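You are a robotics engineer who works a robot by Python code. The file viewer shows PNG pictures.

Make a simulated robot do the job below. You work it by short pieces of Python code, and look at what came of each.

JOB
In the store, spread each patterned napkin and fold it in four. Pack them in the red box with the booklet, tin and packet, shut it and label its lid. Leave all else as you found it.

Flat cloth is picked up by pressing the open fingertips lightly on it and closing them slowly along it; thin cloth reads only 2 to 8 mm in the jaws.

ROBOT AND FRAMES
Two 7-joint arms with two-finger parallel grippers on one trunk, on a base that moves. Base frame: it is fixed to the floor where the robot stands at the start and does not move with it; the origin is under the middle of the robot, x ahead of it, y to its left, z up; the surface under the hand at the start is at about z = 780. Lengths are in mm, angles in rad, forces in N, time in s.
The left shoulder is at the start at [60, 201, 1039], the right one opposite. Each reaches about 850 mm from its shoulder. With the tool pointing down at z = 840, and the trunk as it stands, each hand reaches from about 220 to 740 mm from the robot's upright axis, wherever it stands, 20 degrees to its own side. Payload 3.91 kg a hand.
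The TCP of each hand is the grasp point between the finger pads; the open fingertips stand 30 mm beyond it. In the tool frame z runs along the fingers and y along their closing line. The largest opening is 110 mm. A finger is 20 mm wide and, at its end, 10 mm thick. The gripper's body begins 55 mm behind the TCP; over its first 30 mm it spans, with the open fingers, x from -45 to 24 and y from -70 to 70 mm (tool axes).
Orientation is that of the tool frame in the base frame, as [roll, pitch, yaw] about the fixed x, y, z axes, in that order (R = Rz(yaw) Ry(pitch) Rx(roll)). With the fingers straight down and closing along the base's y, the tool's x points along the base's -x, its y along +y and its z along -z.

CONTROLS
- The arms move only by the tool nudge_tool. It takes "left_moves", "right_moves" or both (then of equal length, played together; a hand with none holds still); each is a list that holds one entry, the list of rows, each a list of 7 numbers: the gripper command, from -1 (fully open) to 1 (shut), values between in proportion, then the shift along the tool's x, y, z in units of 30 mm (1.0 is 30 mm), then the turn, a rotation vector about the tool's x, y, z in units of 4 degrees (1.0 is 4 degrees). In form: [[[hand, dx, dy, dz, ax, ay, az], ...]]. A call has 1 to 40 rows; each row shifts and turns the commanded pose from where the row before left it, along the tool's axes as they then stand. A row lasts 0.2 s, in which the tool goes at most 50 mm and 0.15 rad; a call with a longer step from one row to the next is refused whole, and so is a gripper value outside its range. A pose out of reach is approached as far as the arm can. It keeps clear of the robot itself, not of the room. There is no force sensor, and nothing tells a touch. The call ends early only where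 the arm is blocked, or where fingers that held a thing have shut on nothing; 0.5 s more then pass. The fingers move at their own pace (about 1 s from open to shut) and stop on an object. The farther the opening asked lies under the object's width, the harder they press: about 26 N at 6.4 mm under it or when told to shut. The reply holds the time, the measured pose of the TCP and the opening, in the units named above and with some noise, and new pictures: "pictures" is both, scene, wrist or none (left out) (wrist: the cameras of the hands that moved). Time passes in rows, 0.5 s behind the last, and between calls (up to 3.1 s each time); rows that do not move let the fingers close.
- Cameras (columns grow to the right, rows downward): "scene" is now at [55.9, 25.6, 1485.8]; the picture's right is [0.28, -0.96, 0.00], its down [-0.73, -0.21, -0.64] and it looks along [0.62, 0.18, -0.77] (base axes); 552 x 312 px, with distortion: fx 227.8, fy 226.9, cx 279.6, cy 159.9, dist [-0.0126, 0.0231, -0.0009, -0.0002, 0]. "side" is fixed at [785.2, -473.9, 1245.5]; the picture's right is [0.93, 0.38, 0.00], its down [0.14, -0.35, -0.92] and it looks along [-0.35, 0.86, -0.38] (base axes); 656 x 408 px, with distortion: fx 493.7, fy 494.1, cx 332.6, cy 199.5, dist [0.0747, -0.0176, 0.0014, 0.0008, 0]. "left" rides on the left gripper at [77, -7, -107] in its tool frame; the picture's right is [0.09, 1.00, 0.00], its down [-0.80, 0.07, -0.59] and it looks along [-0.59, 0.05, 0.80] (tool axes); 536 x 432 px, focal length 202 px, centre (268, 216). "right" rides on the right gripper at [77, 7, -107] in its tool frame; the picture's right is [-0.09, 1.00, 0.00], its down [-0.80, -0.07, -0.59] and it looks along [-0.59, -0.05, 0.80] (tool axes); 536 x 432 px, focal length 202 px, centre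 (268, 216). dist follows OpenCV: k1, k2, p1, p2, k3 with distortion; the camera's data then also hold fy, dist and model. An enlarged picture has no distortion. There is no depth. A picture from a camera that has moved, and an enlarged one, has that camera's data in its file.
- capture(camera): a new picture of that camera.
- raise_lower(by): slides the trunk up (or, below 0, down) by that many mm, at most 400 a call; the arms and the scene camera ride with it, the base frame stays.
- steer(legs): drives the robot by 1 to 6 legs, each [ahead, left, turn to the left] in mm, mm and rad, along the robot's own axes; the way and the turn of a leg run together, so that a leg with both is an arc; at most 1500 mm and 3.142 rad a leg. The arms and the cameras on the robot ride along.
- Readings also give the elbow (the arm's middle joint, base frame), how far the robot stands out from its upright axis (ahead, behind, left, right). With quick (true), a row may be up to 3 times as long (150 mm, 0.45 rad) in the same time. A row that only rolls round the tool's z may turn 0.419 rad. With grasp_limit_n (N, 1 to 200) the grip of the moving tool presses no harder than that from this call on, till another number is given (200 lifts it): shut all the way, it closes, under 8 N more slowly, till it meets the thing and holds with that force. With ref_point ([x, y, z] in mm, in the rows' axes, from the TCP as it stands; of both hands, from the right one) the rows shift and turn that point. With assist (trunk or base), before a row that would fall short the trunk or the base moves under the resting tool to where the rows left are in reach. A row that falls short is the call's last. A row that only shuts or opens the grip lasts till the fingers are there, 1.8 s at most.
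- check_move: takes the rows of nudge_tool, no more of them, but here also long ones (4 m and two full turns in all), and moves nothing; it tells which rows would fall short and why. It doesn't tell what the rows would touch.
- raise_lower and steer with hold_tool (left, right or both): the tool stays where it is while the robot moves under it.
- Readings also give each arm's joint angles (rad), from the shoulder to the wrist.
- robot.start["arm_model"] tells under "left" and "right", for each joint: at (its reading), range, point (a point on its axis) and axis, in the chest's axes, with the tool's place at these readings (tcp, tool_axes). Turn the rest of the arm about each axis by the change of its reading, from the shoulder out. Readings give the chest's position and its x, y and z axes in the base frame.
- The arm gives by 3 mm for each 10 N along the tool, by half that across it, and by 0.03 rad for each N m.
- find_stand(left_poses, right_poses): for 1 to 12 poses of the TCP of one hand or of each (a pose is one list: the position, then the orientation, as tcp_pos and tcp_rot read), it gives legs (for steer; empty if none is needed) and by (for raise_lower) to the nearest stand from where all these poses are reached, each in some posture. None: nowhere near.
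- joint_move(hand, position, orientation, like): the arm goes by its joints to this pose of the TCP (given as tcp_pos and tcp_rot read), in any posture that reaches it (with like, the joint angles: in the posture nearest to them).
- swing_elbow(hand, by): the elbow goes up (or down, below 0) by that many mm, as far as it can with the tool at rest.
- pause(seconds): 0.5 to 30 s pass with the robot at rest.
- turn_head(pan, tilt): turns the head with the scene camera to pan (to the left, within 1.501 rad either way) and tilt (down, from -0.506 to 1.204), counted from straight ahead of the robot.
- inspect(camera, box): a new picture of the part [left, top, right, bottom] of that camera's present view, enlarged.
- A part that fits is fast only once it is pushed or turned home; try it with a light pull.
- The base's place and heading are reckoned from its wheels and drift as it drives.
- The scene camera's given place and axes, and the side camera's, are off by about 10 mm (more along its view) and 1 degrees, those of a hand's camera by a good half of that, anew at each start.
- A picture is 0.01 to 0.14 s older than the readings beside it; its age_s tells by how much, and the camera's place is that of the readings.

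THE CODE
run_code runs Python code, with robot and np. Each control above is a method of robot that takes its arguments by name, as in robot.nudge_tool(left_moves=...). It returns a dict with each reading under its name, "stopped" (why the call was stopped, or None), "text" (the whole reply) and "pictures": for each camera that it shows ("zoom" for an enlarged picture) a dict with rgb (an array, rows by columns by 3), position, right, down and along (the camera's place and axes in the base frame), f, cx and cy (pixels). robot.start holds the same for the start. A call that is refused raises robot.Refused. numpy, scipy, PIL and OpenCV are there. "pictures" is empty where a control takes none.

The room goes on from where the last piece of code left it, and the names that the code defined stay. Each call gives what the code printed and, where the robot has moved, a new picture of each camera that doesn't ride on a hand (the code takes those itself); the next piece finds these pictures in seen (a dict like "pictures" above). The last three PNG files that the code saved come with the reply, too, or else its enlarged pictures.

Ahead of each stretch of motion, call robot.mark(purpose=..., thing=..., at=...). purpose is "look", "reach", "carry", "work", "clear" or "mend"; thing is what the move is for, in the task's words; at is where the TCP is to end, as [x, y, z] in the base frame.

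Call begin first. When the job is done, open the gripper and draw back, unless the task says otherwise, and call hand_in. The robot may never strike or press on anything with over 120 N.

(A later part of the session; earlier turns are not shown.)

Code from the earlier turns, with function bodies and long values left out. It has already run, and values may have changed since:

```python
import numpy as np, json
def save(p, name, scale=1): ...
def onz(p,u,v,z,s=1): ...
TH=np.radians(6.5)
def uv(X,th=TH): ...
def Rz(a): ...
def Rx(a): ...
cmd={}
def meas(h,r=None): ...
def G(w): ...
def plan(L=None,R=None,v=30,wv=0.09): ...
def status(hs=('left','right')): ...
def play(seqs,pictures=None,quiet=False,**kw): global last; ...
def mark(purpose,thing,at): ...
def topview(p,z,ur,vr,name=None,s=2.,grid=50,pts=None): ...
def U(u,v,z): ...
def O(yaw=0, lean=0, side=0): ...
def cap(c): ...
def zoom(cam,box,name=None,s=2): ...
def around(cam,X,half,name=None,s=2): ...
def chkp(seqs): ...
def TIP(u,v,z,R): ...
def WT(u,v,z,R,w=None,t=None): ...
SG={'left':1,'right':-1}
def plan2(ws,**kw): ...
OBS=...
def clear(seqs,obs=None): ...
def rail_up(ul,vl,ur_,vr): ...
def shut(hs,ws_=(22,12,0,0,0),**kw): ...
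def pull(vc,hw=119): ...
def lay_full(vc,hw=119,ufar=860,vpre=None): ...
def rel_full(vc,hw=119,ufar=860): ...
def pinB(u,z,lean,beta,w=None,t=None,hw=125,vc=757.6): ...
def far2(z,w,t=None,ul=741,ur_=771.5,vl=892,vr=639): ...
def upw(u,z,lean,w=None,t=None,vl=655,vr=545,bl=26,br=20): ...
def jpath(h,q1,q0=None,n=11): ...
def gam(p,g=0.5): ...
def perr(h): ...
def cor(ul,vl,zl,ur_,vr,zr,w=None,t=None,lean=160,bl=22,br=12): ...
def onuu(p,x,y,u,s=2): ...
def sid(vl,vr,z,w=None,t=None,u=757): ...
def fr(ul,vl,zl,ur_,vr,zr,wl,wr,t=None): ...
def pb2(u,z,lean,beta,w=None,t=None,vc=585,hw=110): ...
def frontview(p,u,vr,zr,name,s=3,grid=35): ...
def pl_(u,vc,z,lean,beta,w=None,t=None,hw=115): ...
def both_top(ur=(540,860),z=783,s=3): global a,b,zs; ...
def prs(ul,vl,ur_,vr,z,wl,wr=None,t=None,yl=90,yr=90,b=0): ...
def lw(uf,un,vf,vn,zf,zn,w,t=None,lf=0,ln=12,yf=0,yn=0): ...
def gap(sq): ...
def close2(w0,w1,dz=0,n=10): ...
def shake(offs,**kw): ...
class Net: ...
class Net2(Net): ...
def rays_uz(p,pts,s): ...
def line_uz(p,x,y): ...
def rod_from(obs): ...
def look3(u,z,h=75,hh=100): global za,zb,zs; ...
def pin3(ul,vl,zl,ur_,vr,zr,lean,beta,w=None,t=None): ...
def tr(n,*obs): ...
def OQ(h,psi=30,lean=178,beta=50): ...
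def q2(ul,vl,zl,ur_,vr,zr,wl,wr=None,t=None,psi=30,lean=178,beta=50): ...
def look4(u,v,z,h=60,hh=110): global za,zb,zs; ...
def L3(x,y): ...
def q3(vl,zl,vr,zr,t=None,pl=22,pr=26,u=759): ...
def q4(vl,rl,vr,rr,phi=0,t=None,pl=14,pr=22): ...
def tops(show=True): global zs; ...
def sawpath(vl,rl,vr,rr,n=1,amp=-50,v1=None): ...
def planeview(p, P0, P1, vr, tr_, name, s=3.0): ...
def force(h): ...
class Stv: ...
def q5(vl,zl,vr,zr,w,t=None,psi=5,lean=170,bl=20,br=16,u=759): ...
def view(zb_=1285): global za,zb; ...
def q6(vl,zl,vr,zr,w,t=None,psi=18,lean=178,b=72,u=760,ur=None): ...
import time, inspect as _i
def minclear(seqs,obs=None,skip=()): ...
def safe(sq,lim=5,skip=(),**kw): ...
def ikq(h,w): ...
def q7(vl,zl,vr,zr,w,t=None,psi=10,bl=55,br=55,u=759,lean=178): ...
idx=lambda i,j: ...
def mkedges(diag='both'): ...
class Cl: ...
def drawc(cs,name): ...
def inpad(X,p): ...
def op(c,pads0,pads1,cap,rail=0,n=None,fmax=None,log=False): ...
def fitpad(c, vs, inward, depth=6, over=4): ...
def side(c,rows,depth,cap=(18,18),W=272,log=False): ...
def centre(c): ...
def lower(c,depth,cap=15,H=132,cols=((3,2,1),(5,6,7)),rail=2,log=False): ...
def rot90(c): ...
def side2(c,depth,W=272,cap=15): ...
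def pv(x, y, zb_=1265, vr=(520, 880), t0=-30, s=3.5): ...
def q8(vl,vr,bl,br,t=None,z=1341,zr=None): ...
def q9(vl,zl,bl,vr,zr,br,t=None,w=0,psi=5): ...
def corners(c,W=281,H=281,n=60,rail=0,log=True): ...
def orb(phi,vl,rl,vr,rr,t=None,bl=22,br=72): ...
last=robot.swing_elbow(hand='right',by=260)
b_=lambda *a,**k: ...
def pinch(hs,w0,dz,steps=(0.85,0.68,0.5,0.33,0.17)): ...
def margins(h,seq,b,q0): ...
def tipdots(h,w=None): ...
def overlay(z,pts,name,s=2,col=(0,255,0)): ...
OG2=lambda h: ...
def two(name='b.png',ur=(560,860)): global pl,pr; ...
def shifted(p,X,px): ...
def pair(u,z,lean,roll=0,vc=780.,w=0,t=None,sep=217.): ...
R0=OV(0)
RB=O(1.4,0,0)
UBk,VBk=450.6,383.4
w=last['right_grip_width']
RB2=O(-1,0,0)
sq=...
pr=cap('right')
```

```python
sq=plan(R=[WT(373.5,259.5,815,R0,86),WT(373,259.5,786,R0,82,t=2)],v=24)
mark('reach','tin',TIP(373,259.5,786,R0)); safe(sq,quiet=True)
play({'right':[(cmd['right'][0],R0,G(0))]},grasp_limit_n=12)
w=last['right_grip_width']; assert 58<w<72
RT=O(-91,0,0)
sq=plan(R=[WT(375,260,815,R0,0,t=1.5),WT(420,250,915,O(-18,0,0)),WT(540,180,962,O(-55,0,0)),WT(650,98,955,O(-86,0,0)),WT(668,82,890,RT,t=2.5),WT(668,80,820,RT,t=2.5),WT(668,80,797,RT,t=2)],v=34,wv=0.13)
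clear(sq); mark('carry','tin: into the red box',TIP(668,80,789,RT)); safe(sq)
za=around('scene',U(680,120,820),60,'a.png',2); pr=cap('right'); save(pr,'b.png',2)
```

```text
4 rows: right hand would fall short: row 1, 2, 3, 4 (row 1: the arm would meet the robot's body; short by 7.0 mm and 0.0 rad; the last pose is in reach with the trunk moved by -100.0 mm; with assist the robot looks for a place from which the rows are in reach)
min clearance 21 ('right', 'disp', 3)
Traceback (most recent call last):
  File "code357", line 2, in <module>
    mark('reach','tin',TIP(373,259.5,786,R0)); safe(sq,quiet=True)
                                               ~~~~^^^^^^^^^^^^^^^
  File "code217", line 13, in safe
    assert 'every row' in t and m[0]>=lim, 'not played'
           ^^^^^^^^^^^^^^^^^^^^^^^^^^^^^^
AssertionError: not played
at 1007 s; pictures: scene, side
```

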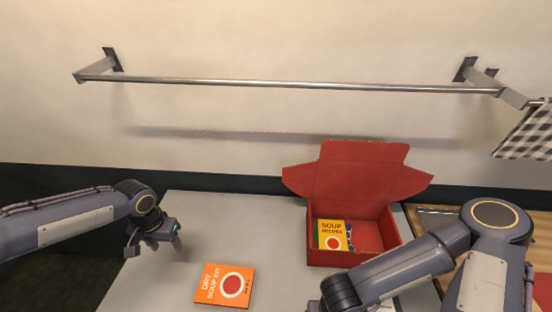

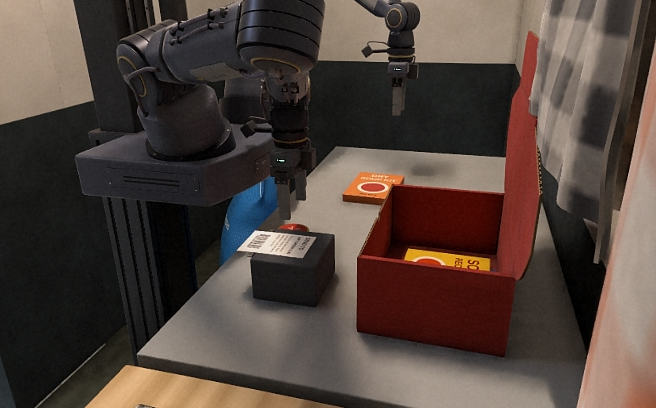

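```python
RT=O(-91,0,0)
sq=plan(R=[WT(380,260,842,O(-40,-2,0),86),WT(375,259.5,822,O(-80,-3,0),84),WT(373,259.5,808,O(-91,-3,0),82),WT(373,259.5,787,O(-91,-3,0),82,t=2)],v=24,wv=0.14)
clear(sq); t=chkp(sq)
```

```text
right clearance {}
18 rows: every row is in reach
at 1007 s; pictures: scene, side
```

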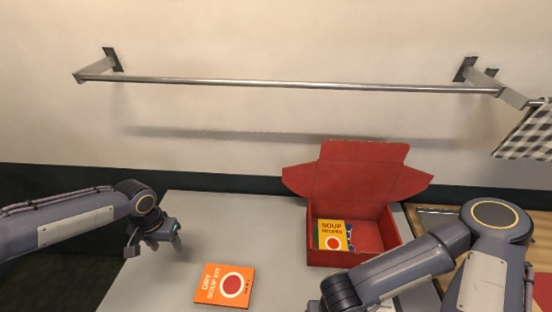

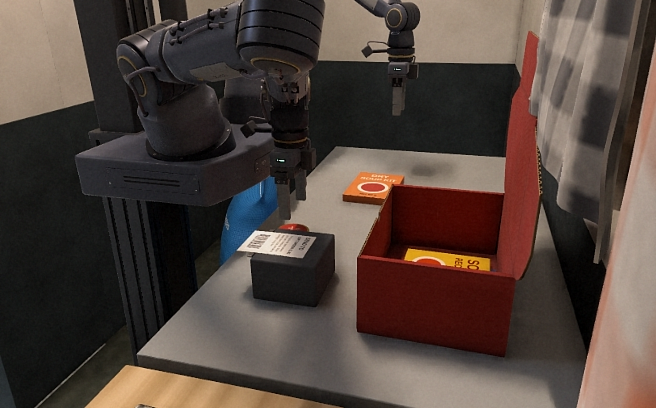

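```python
sq=plan(R=[WT(380,260,842,O(-40,-1,0),86),WT(375,259.5,822,O(-80,0,0),84),WT(373,259.5,810,RT,82),WT(373,259.5,786,RT,82,t=2)],v=24,wv=0.14)
mark('reach','tin',TIP(373,259.5,786,RT)); safe(sq,quiet=True)
play({'right':[(cmd['right'][0],RT,G(0))]},grasp_limit_n=12)
w=last['right_grip_width']; assert 58<w<72
sq=plan(R=[WT(378,260,815,RT,0,t=1.5),WT(430,250,915,RT),WT(540,180,962,RT),WT(650,98,955,RT),WT(668,82,890,RT,t=2.5),WT(668,80,820,RT,t=2.5),WT(668,80,797,RT,t=2)],v=36,wv=0.13)
clear(sq); mark('carry','tin: into the red box',TIP(668,80,789,RT)); safe(sq)
za=around('scene',U(680,120,820),60,'a.png',2); pr=cap('right'); save(pr,'b.png',2)
```

```text
18 rows: right hand would fall short: row 13, 14, 15, 16, 17, 18 (row 13: the arm would meet the robot's body; short by 3.0 mm and 0.087 rad; another posture of the arm reaches the last pose; with assist the robot looks for a place from which the rows are in reach)
min clearance 45 ('right', 'disp', 17)
Traceback (most recent call last):
  File "code359", line 2, in <module>
    mark('reach','tin',TIP(373,259.5,786,RT)); safe(sq,quiet=True)
                                               ~~~~^^^^^^^^^^^^^^^
  File "code217", line 13, in safe
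    assert 'every row' in t and m[0]>=lim, 'not played'
           ^^^^^^^^^^^^^^^^^^^^^^^^^^^^^^
AssertionError: not played
at 1007 s; pictures: scene, side
```

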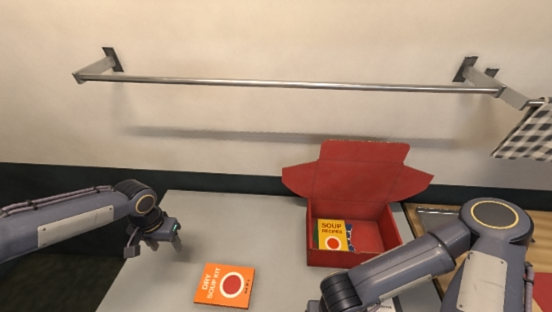

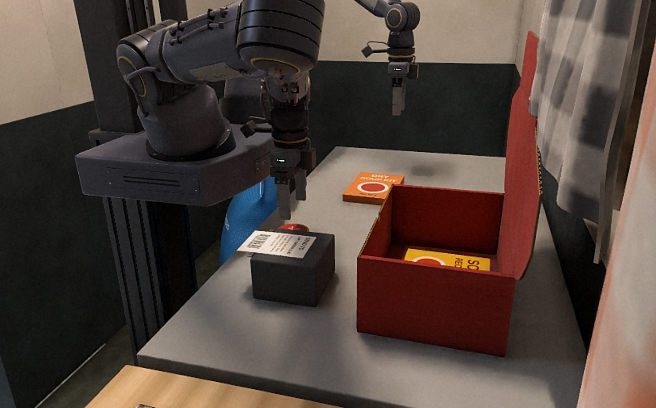

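```python
RT3=O(-91,-3.5,0)
sq=plan(R=[WT(380,260,842,O(-40,-2,0),86),WT(375,259.5,822,O(-80,-3.5,0),84),WT(373.5,259.5,810,RT3,82),WT(372.5,259.5,787.5,RT3,82,t=2)],v=24,wv=0.14)
mark('reach','tin',TIP(372.5,259.5,787.5,RT3)); safe(sq,quiet=True)
play({'right':[(cmd['right'][0],RT3,G(0))]},grasp_limit_n=12)
w=last['right_grip_width']; assert 58<w<72
RT=O(-91,-1,0)
sq=plan(R=[WT(380,260,815,RT3,0,t=1.5),WT(435,250,915,RT3),WT(540,180,962,O(-91,-2,0)),WT(650,98,955,RT),WT(668,82,890,RT,t=2.5),WT(668,80,820,RT,t=2.5),WT(668,80,799,RT,t=2)],v=36,wv=0.13)
clear(sq); mark('carry','tin: into the red box',TIP(668,80,791,RT)); safe(sq)
za=around('scene',U(680,120,820),60,'a.png',2); pr=cap('right'); save(pr,'b.png',2)
```

```text
18 rows: every row is in reach
min clearance 45 ('right', 'disp', 17)
rows 1 t 1013.0
right uvz [374.8 258.9 817.6] err [ 0.5 -0.6  0.2] rot err 0.2 w 68.6 elbow [ 464.  -29. 1116.] q [0.609, 1.433, 0.759, 2.377, 1.194, -1.25, 0.26]
  right clearance {'lid': (23, 15), 'front': (25, 17), 'wr': (24, 19), 'back': (23, 19)}
20 rows: every row is in reach
min clearance 23 ('right', 'back', 19)
rows 20 t 1018.2
right uvz [668.8  80.3 828.4] err [ 0.3  0.3 -0.6] rot err 0.2 w 68.3 elbow [ 418.  -81. 1123.] q [0.806, 1.363, 1.049, 1.396, 1.581, -1.295, -0.984]
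at 1018 s; pictures: scene, side, a.png, b.png
```

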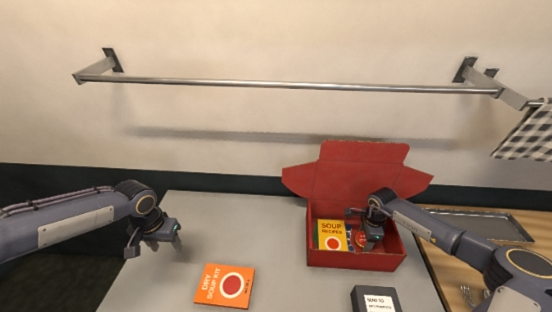

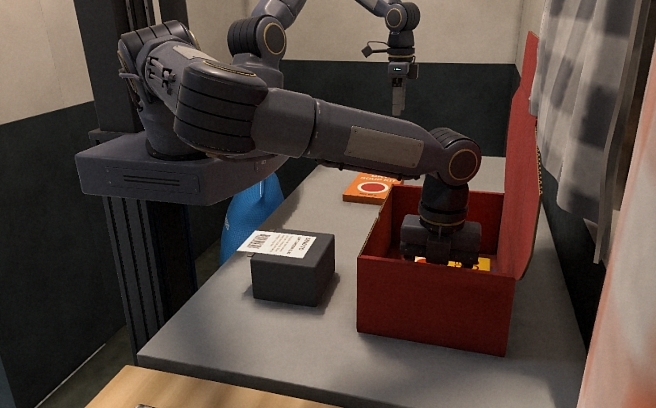

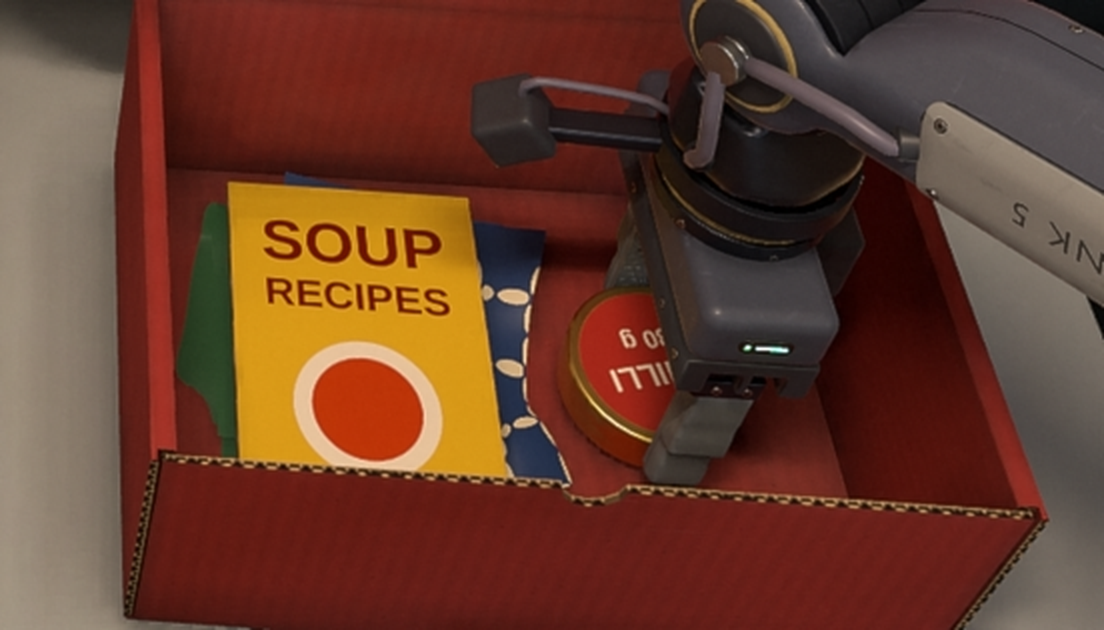

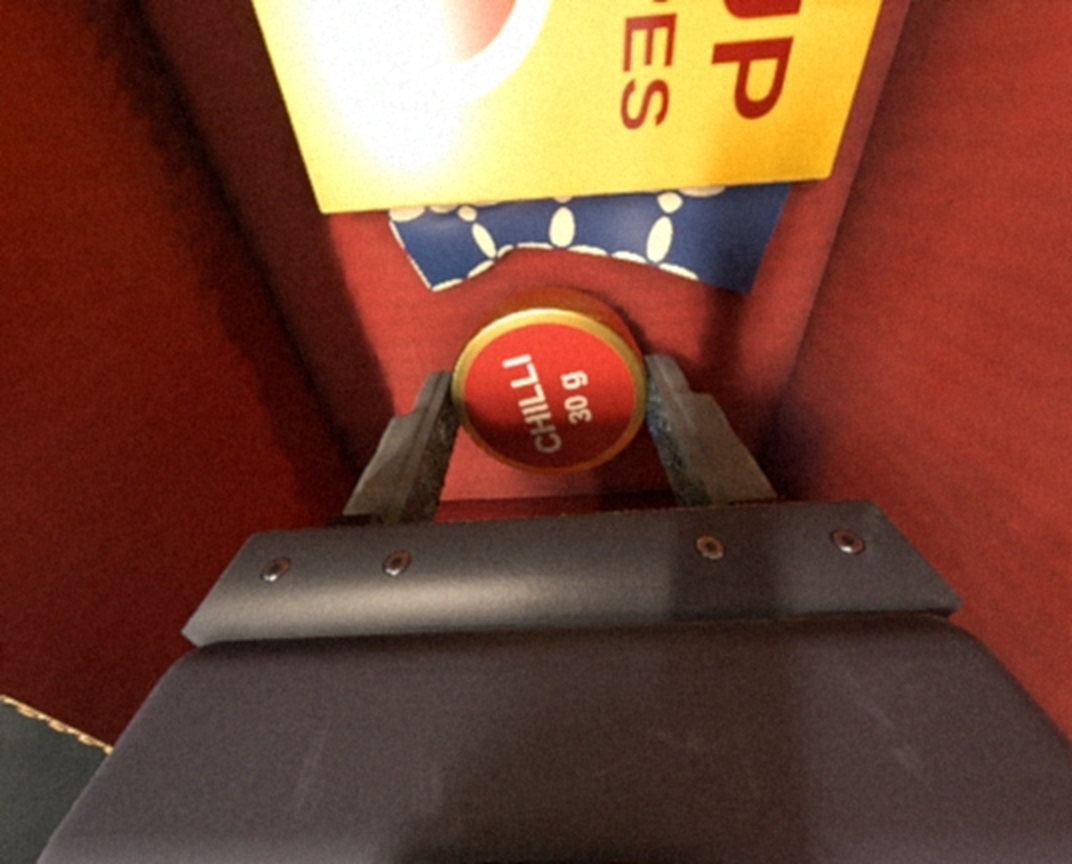

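```python
play({'right':[(TIP(668,80,z,RT),RT,G(0)) for z in (794,791)]},quiet=True)
print(force('right'))
play({'right':[(cmd['right'][0],RT,G(80))]},quiet=True)
RP=O(-93,0,0)
R=[WT(668,80,850,RT,80,t=2),WT(664,90,945,RT,76),WT(590,250,965,O(-92,0,0),70),WT(515,420,925,RP,64),WT(494,455,860,RP,60,t=2)]
L=[WT(523,714,948,O(-8,0,0),60),WT(519,705,940,O(-30,0,0),60),WT(512,692,925,O(-62,0,0),60),WT(504,680,895,O(-88,0,0),60),WT(503,674,860,RP,60,t=2)]
sq=plan(L=L,R=R,v=38,wv=0.14)
clear(sq); print(gap(sq)); mark('reach','packet',TIP(494,455,860,RP)); safe(sq)
za=around('scene',U(497,565,800),60,'a.png',2); pr=cap('right'); topview(pr,801,(400,600),(440,700),'b.png',4,grid=20); zs=around('side',U(497,565,820),70,'c.png',2)
```

```text
[ 7. -1.  3.]
  left clearance {}
  right clearance {'lid': (23, 0), 'front': (25, 0), 'wr': (24, 0), 'back': (23, 0)}
[480. 475. 472. 468. 464. 453. 427. 391. 347. 306. 271. 235. 197. 162.
 131. 106.  83.  72.]
18 rows: every row is in reach
min clearance 23 ('right', 'back', 0)
rows 18 t 1024.2
left uvz [502.6 674.6 889.4] err [-0.4  0.6 -0.6] rot err 0.3 w 59.4 elbow [ 309.  870. 1246.] q [1.133, 0.916, 1.018, 2.098, -1.468, 1.068, -0.819]
right uvz [493.8 455.5 889.6] err [-0.2  0.5 -0.4] rot err 0.2 w 60.5 elbow [ 528.  153. 1166.] q [0.007, 1.475, 1.005, 1.751, 1.616, -1.347, 0.171]
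at 1024 s; pictures: scene, side, a.png, b.png, c.png
```

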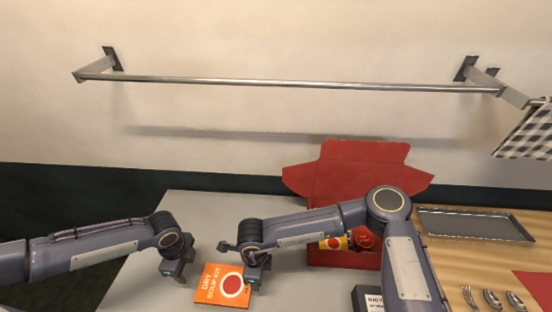

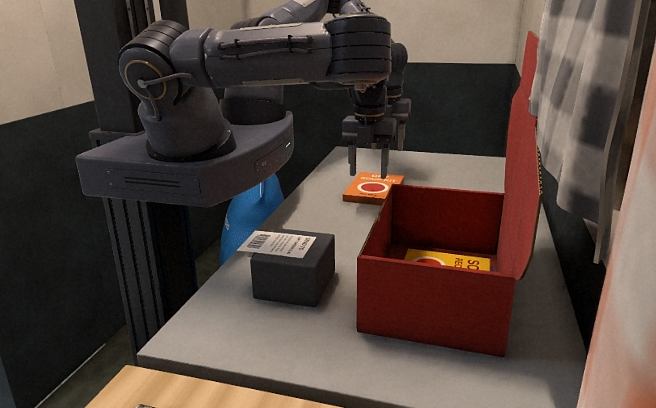

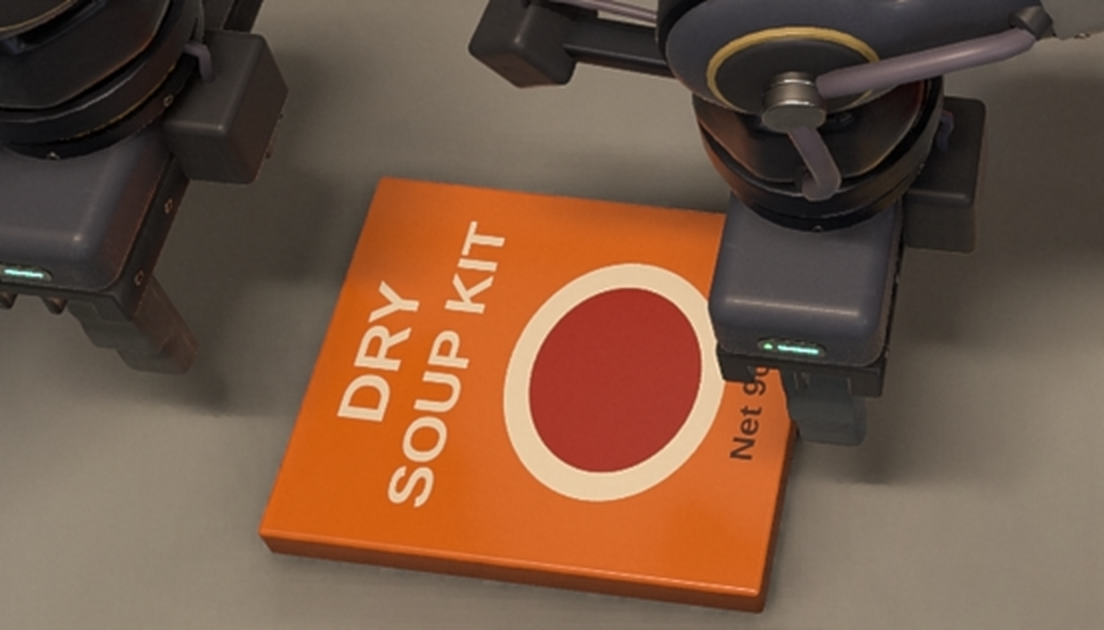

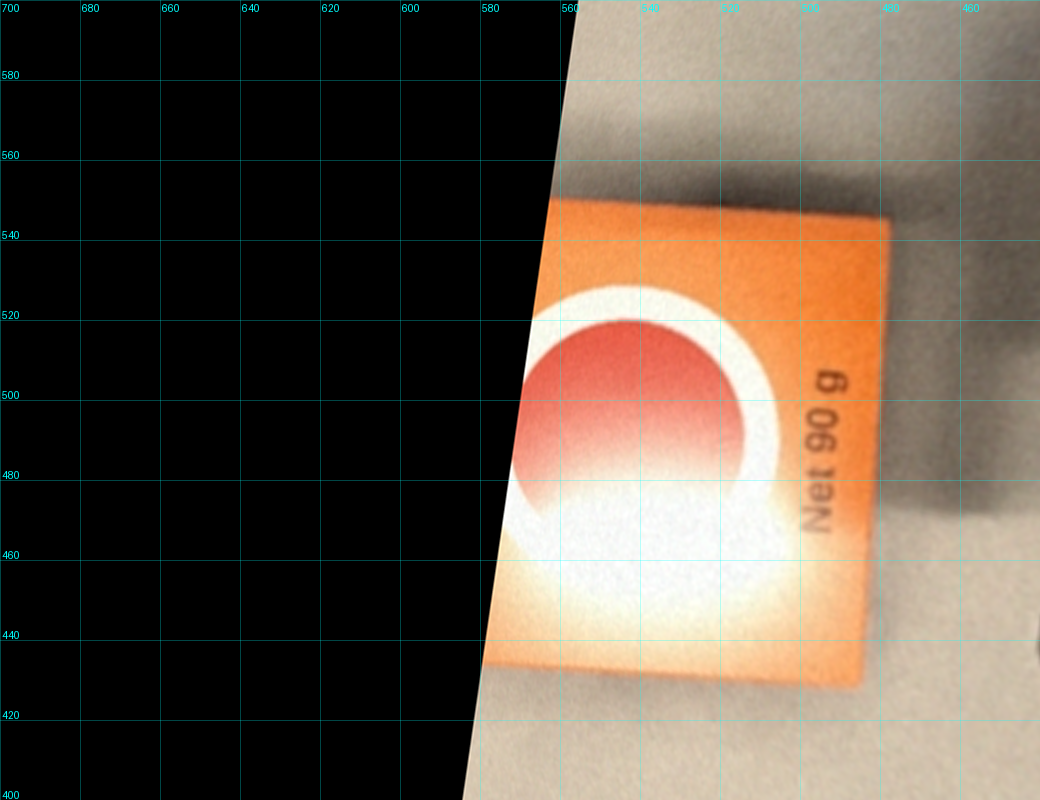

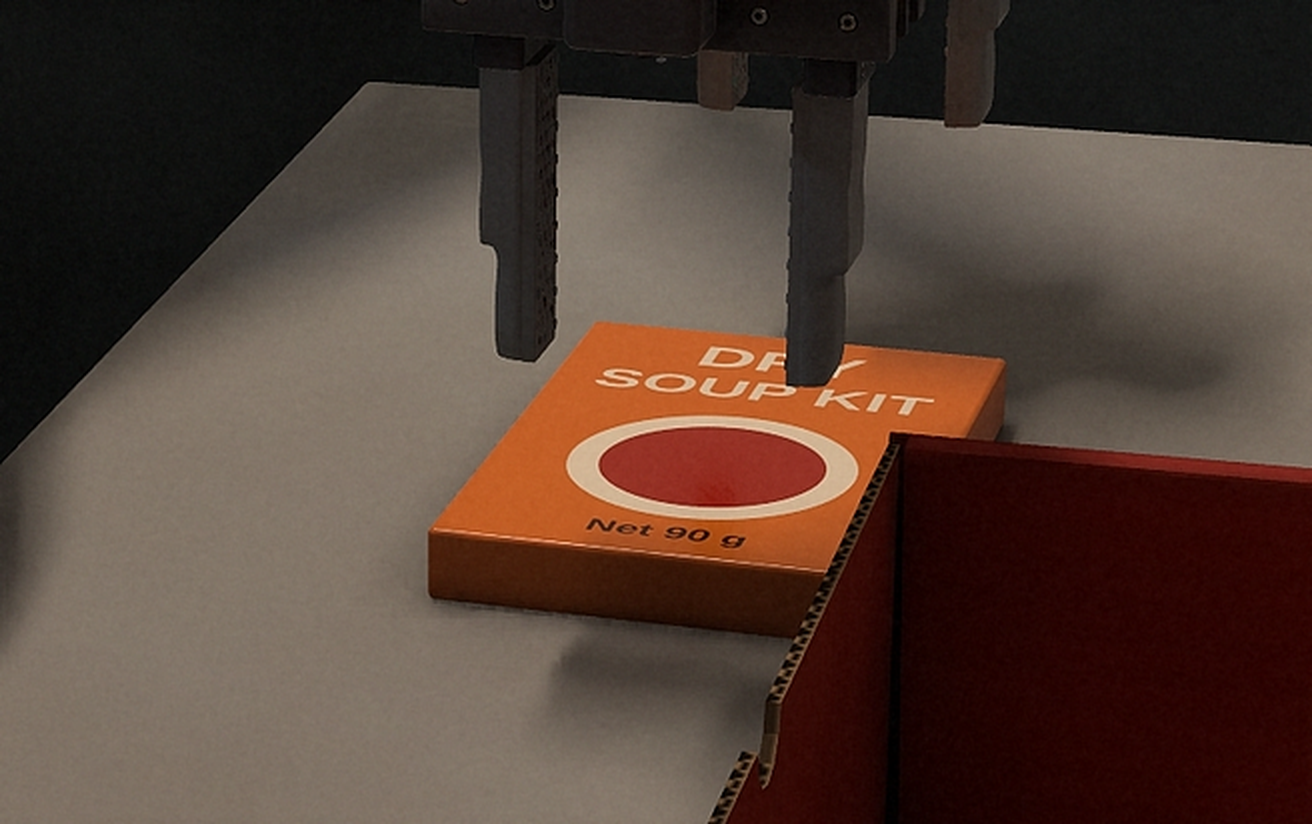

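```python
pl=cap('left'); save(pl,'a.png',2); topview(pl,801,(400,600),(520,780),'b.png',4,grid=20)
for n,q,z in (('far-left top',(380,177),801),('near-left top',(260,534),801),('near-right top',(757,596),801),('near-right bot',(763,612),780),('near-left bot',(270,552),780)):
    print(n,uv(onz(za,*q,z,2)))
zb=around('scene',U(680,120,820),60,'c.png',2)
```

```text
far-left top [556.7 645.  801. ]
near-left top [438.4 651.1 801. ]
near-right top [428.1 484.2 801. ]
near-right bot [429.2 484.3 780. ]
near-left bot [439.2 653.2 780. ]
at 1024 s; pictures: a.png, b.png, c.png
```

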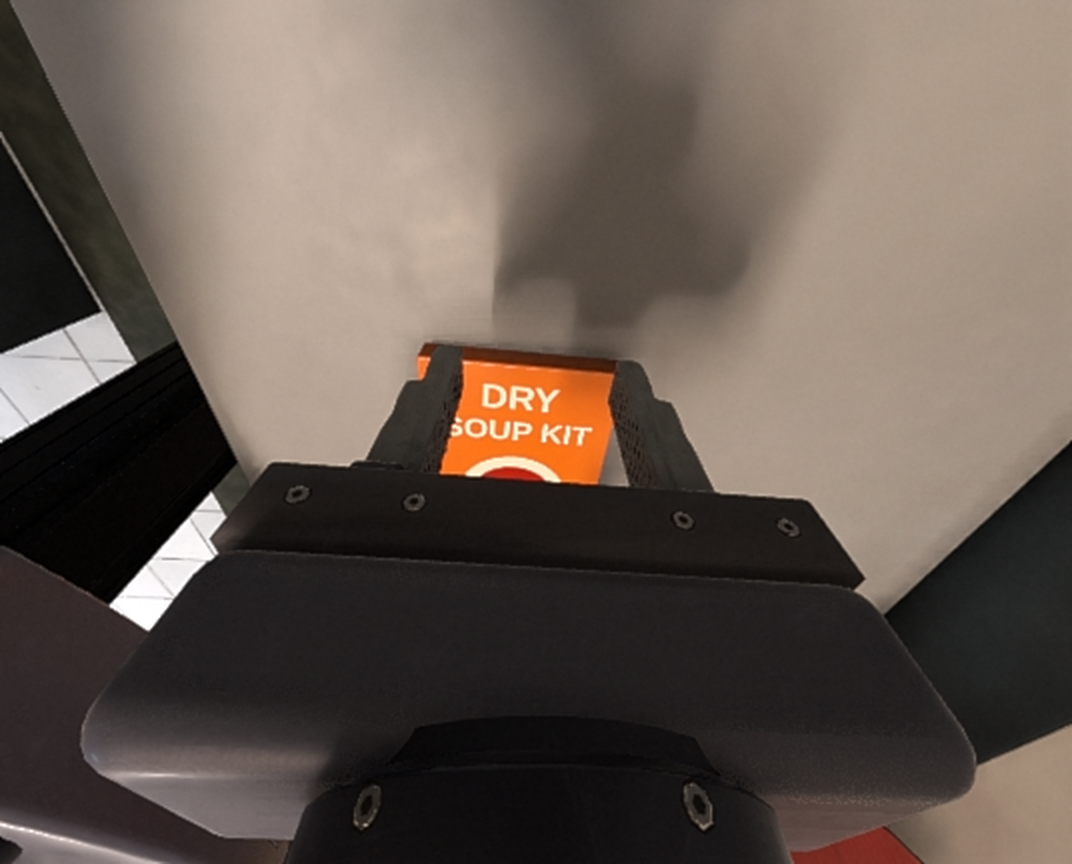

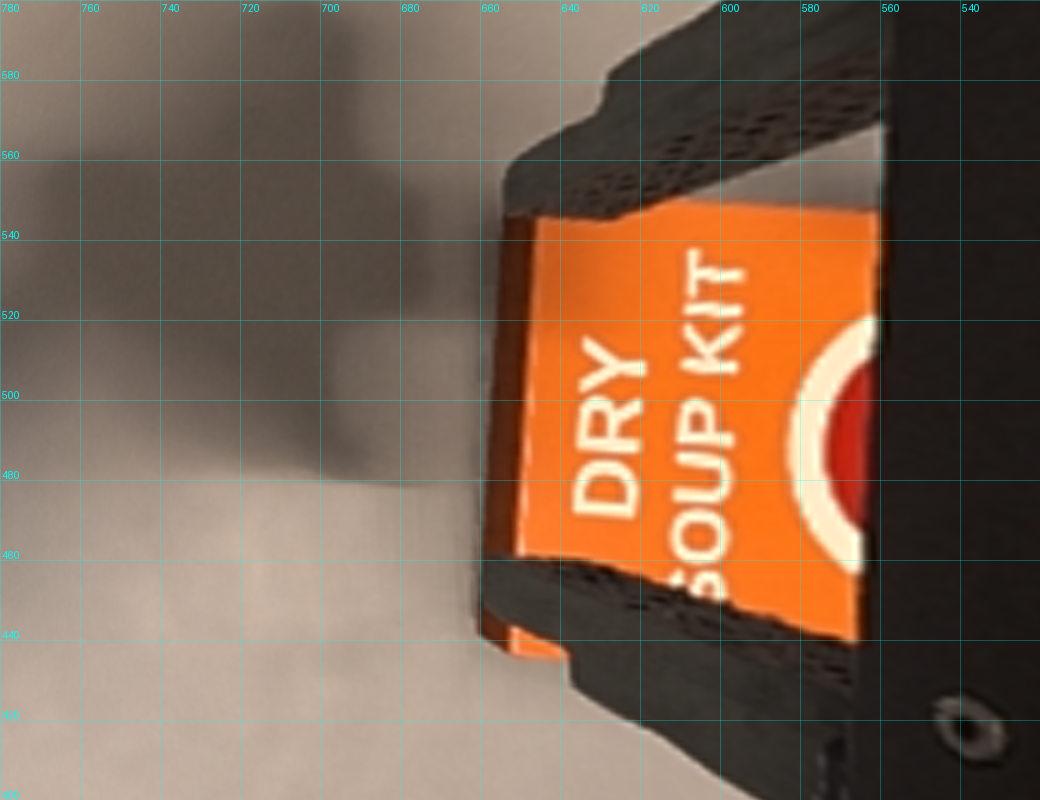

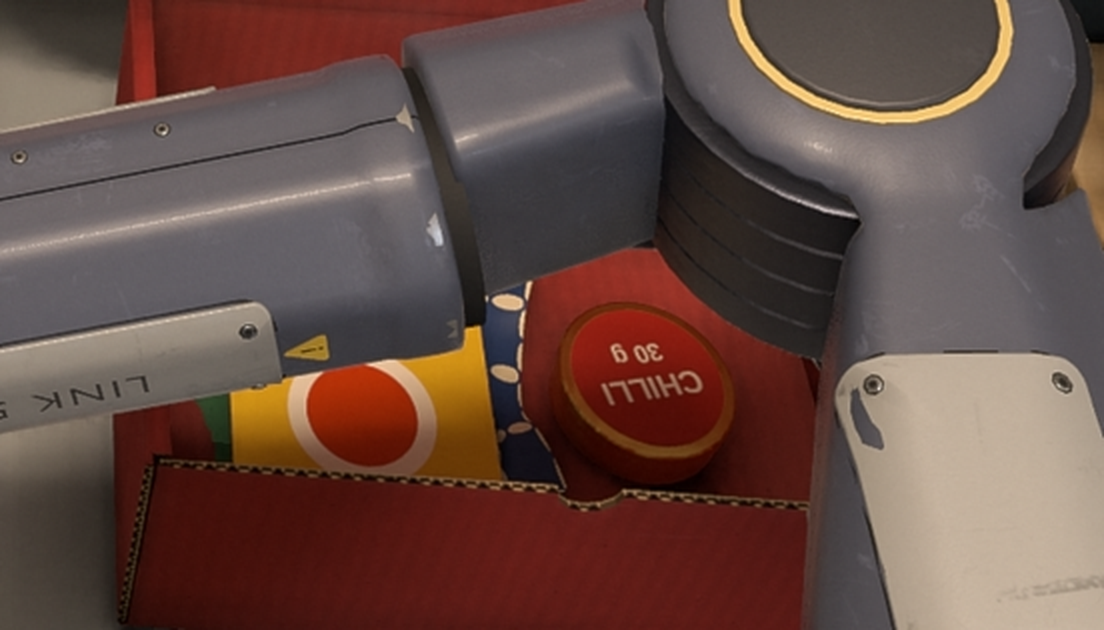

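```python
def pk(u,v,z,yaw,half,roll=0,w=60,t=None):
    a=np.radians(yaw); d=np.array([-np.sin(a),np.cos(a)]); Rr=Rz(np.degrees(TH)+yaw)*Rx(roll)*Rz(-np.degrees(TH)-yaw); out={}
    for h in ('left','right'):
        s=SG[h]*half; c=np.cos(np.radians(roll))
        out[h]=WT(u+d[0]*s*c,v+d[1]*s*c,z+s*np.sin(np.radians(roll)),Rr*O(-90+yaw,0,0),w,t)
    return out
def avg(n=8):
    P={'left':[],'right':[]}
    for i in range(n):
        r=robot.capture(camera='left')
        for h in P: P[h].append(r[h+'_tcp_pos'])
    P={h:np.mean(P[h],0) for h in P}; d=cmd['left'][0]-cmd['right'][0]; s=np.linalg.norm(d); d=d/s
    m=(P['left']-P['right'])@d
    print('cmd sep %.2f meas sep %.2f diff %.2f'%(s,m,m-s),{h:uv(P[h]-cmd[h][0]) for h in P}); return m,s
PU,PV,PY=491.3,565,-3.4
sq=plan2([pk(PU,PV,812,PY,101),pk(PU,PV,786,PY,99,t=2),pk(PU,PV,783,PY,95.5,t=2)],v=24)
mark('reach','packet',TIP(486,470,783,RP)); safe(sq); avg()
pr=cap('right'); zr=zoom('right',[168,90,368,250],'b.png',2); za=around('scene',U(497,565,800),60,'a.png',2); zl=zoom('left',[168,90,368,250],'c.png',2)
```

```text
7 rows: every row is in reach
min clearance 66 ('left', 'packet', 6)
rows 7 t 1026.0
left uvz [497.1 661.3 812.7] err [ 0.1  1.  -0.3] rot err 0.1 w 59.4 elbow [ 339.  873. 1185.] q [1.08, 1.121, 0.843, 2.059, -1.726, 1.011, -0.686]
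right uvz [485.3 469.7 812.9] err [-0.3  0.  -0.1] rot err 0.3 w 60.5 elbow [ 529.  178. 1121.] q [-0.014, 1.632, 0.88, 1.672, 1.478, -1.241, 0.216]
Traceback (most recent call last):
  File "code363", line 17, in <module>
    mark('reach','packet',TIP(486,470,783,RP)); safe(sq); avg()
                                                          ~~~^^
  File "code363", line 11, in avg
    for h in P: P[h].append(r[h+'_tcp_pos'])
                            ~^^^^^^^^^^^^^^
KeyError: 'left_tcp_pos'
at 1026 s; pictures: scene, side
```

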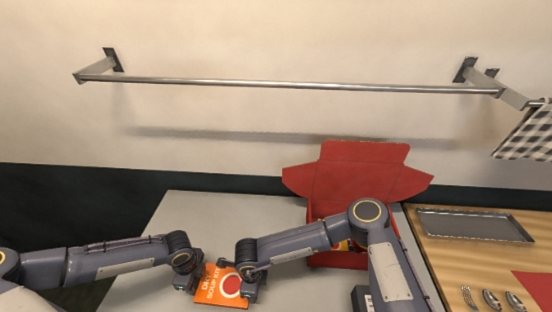

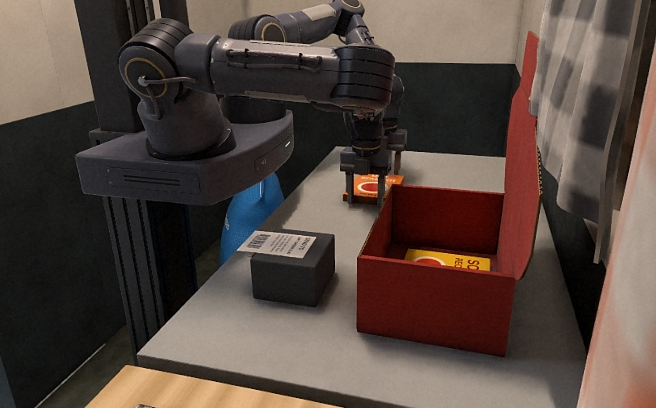

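```python
CAMP={'left':np.array([77,-7,-107.]),'right':np.array([77,7,-107.])}
def tcp_from_cam(h):
    p=robot.capture(camera=h)['pictures'][h]; return np.array(p['position']),np.stack([p['right'],p['down'],p['along']],1)
for h in ('left','right'):
    X=np.array([tcp_from_cam(h)[0] for i in range(6)]); p,R=meas(h)
    print(h,X.std(0).round(2),(X.mean(0)-p-R.apply(CAMP[h])).round(2),(X.mean(0)-cmd[h][0]-cmd[h][1].apply(CAMP[h])).round(2))
pr=cap('right'); zr=zoom('right',[168,90,368,250],'b.png',2); za=around('scene',U(497,565,800),60,'a.png',2); zl=zoom('left',[168,90,368,250],'c.png',2)
```

```text
left [0. 0. 0.] [-0.3  0.5 -0.5] [-0.3  1.2 -0.6]
right [0. 0. 0.] [-0.2  1.2 -0. ] [-0.5  1.7 -0.5]
at 1026 s; pictures: b.png, a.png, c.png
```

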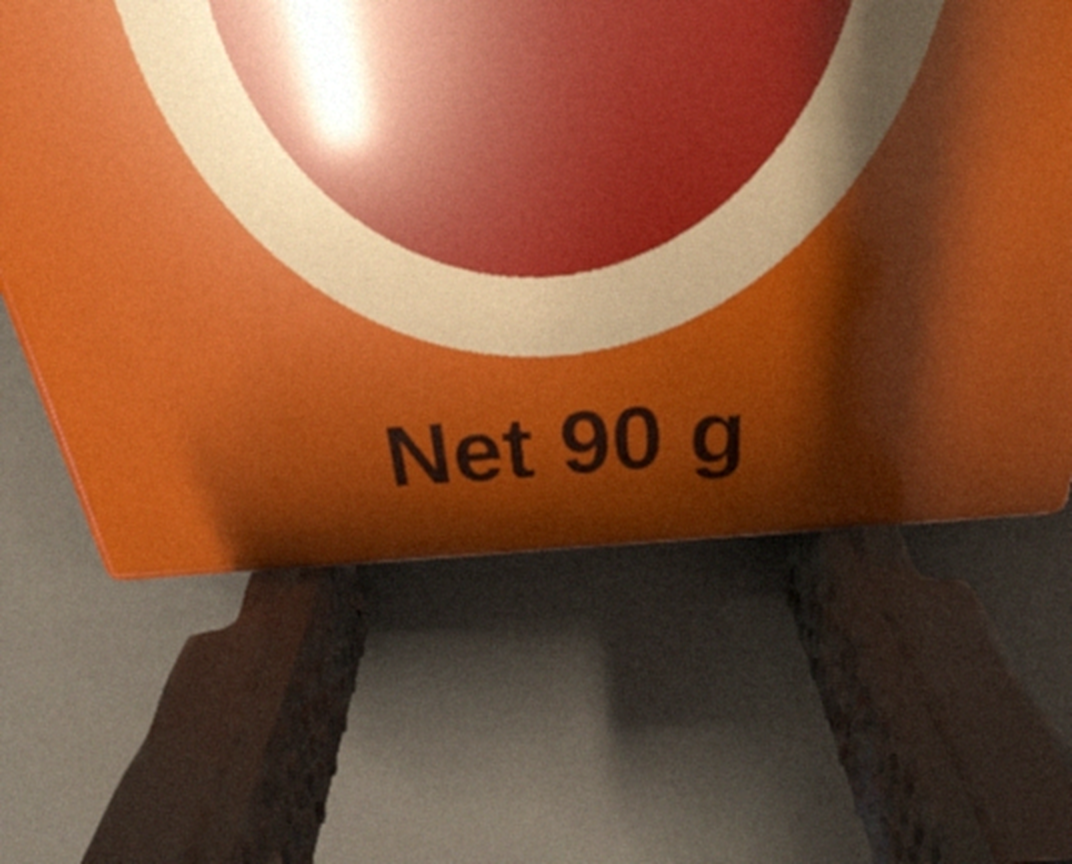

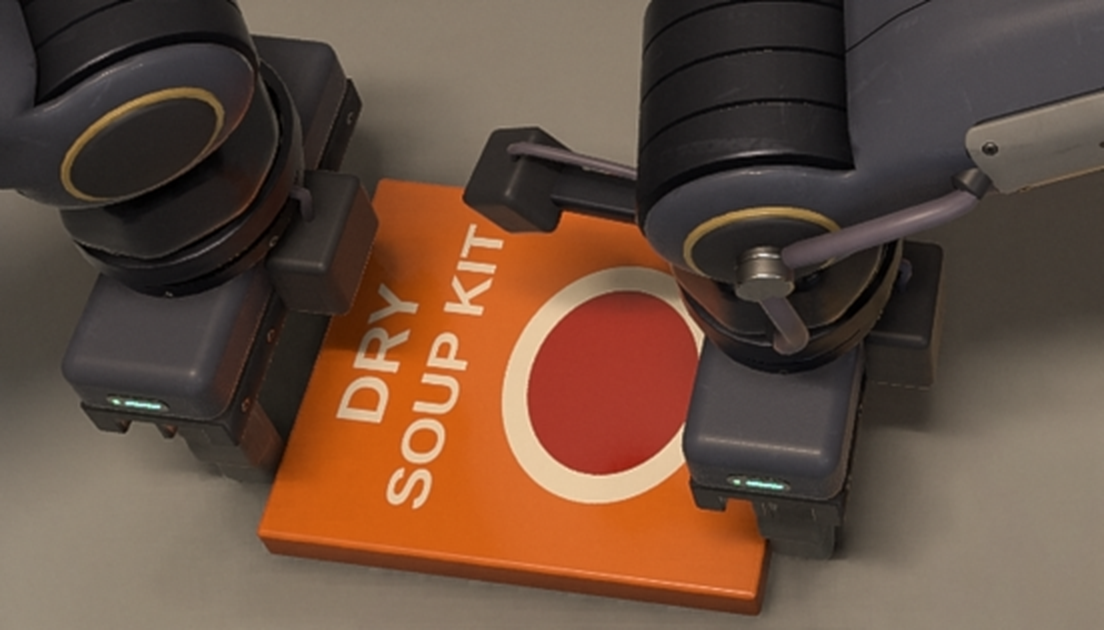

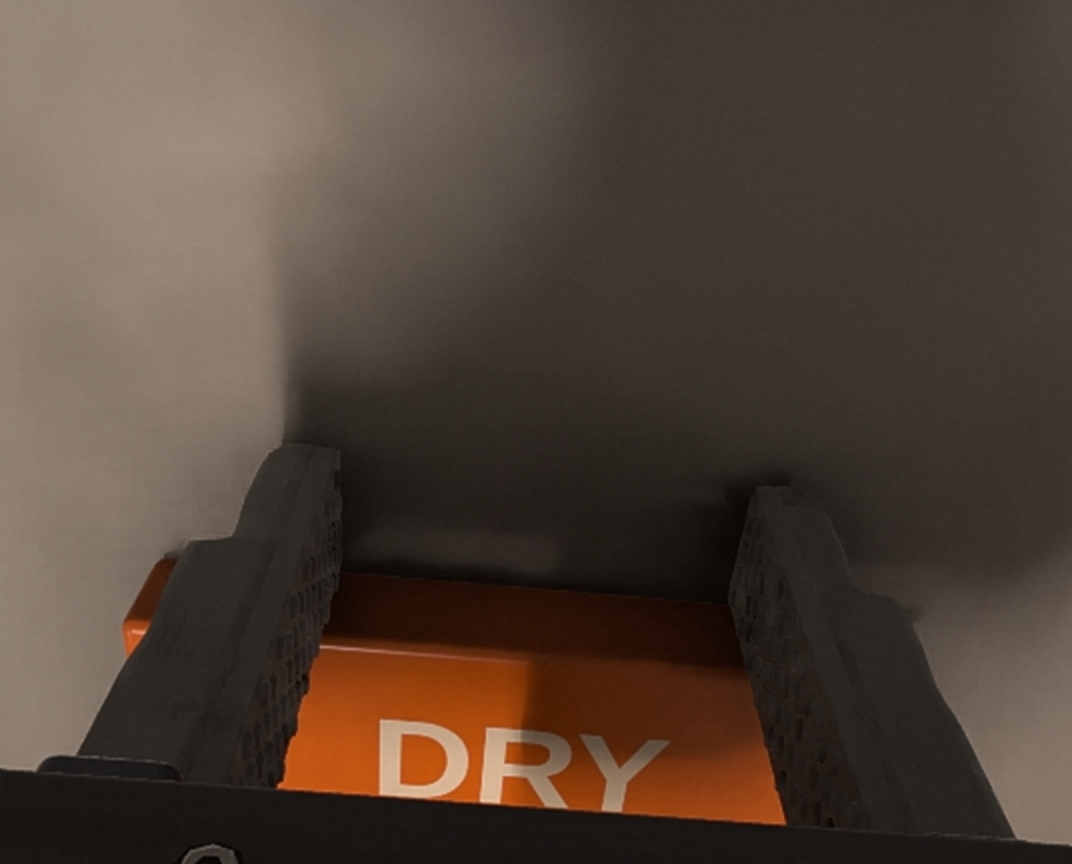

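```python
print(OBS)
status()
```

```text
{'table': ([285, -130, 700], [895, 952, 780]), 'wall': ([912, -999, 0], [999, 2000, 2000]), 'packet': ([422, 470, 780], [556, 652, 802]), 'lid': ([764, -4, 912], [785, 298, 1190]), 'wingL': ([763, 298, 935], [785, 398, 1110]), 'rod': ([748, -130, 1350], [772, 930, 1380]), 'bracket': ([745, 915, 1335], [912, 965, 1385]), 'wingR': ([760, -108, 935], [785, -4, 1110]), 'front': ([562, -4, 780], [574, 298, 911]), 'wl': ([562, 285, 780], [775, 299, 912]), 'wr': ([562, -4, 780], [775, 11, 912]), 'back': ([763, -4, 780], [776, 298, 912]), 'disp': ([350, 45, 780], [502, 172, 860])}
left uvz [497.1 661.3 812.7] err [ 0.1  1.  -0.3] rot err 0.1 w 59.4 elbow [ 339.  873. 1185.] q [1.08, 1.121, 0.843, 2.059, -1.726, 1.011, -0.686]
right uvz [485.3 469.7 812.9] err [-0.3  0.  -0.1] rot err 0.3 w 60.5 elbow [ 529.  178. 1121.] q [-0.014, 1.632, 0.88, 1.672, 1.478, -1.241, 0.216]
at 1026 s; pictures: none, as the robot has not moved
```

```python
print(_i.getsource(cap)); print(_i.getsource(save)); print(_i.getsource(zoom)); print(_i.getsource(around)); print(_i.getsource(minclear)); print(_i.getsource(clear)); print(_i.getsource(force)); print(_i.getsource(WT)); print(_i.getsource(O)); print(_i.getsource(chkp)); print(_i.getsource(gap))
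ps=cap('scene','s.png'); pl=cap('left','l.png'); pr=cap('right','r.png')
```

```text
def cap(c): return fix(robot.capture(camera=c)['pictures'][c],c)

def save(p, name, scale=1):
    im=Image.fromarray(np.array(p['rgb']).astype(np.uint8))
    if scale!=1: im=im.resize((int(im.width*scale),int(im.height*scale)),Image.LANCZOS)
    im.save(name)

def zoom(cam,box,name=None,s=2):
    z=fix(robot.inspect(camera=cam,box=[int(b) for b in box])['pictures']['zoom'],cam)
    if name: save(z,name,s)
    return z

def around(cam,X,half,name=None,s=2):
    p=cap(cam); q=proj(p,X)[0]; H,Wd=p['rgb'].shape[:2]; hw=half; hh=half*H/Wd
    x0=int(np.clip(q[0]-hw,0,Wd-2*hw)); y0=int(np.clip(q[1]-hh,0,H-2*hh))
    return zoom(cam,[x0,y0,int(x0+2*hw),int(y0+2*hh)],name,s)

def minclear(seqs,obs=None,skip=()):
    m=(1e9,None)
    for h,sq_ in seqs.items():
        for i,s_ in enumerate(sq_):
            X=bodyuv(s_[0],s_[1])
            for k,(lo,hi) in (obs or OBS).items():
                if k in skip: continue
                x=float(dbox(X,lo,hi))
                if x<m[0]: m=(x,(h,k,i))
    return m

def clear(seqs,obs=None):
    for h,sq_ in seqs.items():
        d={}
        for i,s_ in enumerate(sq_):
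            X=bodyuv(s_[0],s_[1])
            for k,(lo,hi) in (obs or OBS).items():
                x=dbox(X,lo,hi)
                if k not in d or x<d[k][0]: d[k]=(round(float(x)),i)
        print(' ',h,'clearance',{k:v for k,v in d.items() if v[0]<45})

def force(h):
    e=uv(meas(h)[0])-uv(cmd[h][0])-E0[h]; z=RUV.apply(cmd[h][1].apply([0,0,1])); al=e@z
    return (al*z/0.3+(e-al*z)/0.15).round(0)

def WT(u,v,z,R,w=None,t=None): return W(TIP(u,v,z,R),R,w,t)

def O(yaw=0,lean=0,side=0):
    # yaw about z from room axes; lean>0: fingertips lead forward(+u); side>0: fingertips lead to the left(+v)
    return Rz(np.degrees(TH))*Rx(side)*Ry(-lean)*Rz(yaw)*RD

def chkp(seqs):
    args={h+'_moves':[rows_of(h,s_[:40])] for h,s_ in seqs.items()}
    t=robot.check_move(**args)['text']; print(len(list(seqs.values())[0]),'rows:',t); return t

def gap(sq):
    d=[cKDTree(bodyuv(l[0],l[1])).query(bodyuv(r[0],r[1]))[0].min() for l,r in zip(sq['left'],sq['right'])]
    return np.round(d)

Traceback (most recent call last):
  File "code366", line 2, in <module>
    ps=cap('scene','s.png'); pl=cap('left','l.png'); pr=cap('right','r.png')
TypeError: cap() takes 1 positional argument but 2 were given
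at 1026 s; pictures: none, as the robot has not moved
```

```python
ps=cap('scene'); pl=cap('left'); pr=cap('right'); save(ps,'s.png',2); save(pl,'l.png',2); save(pr,'r.png',2)
```

```text
at 1026 s; pictures: s.png, l.png, r.png
```

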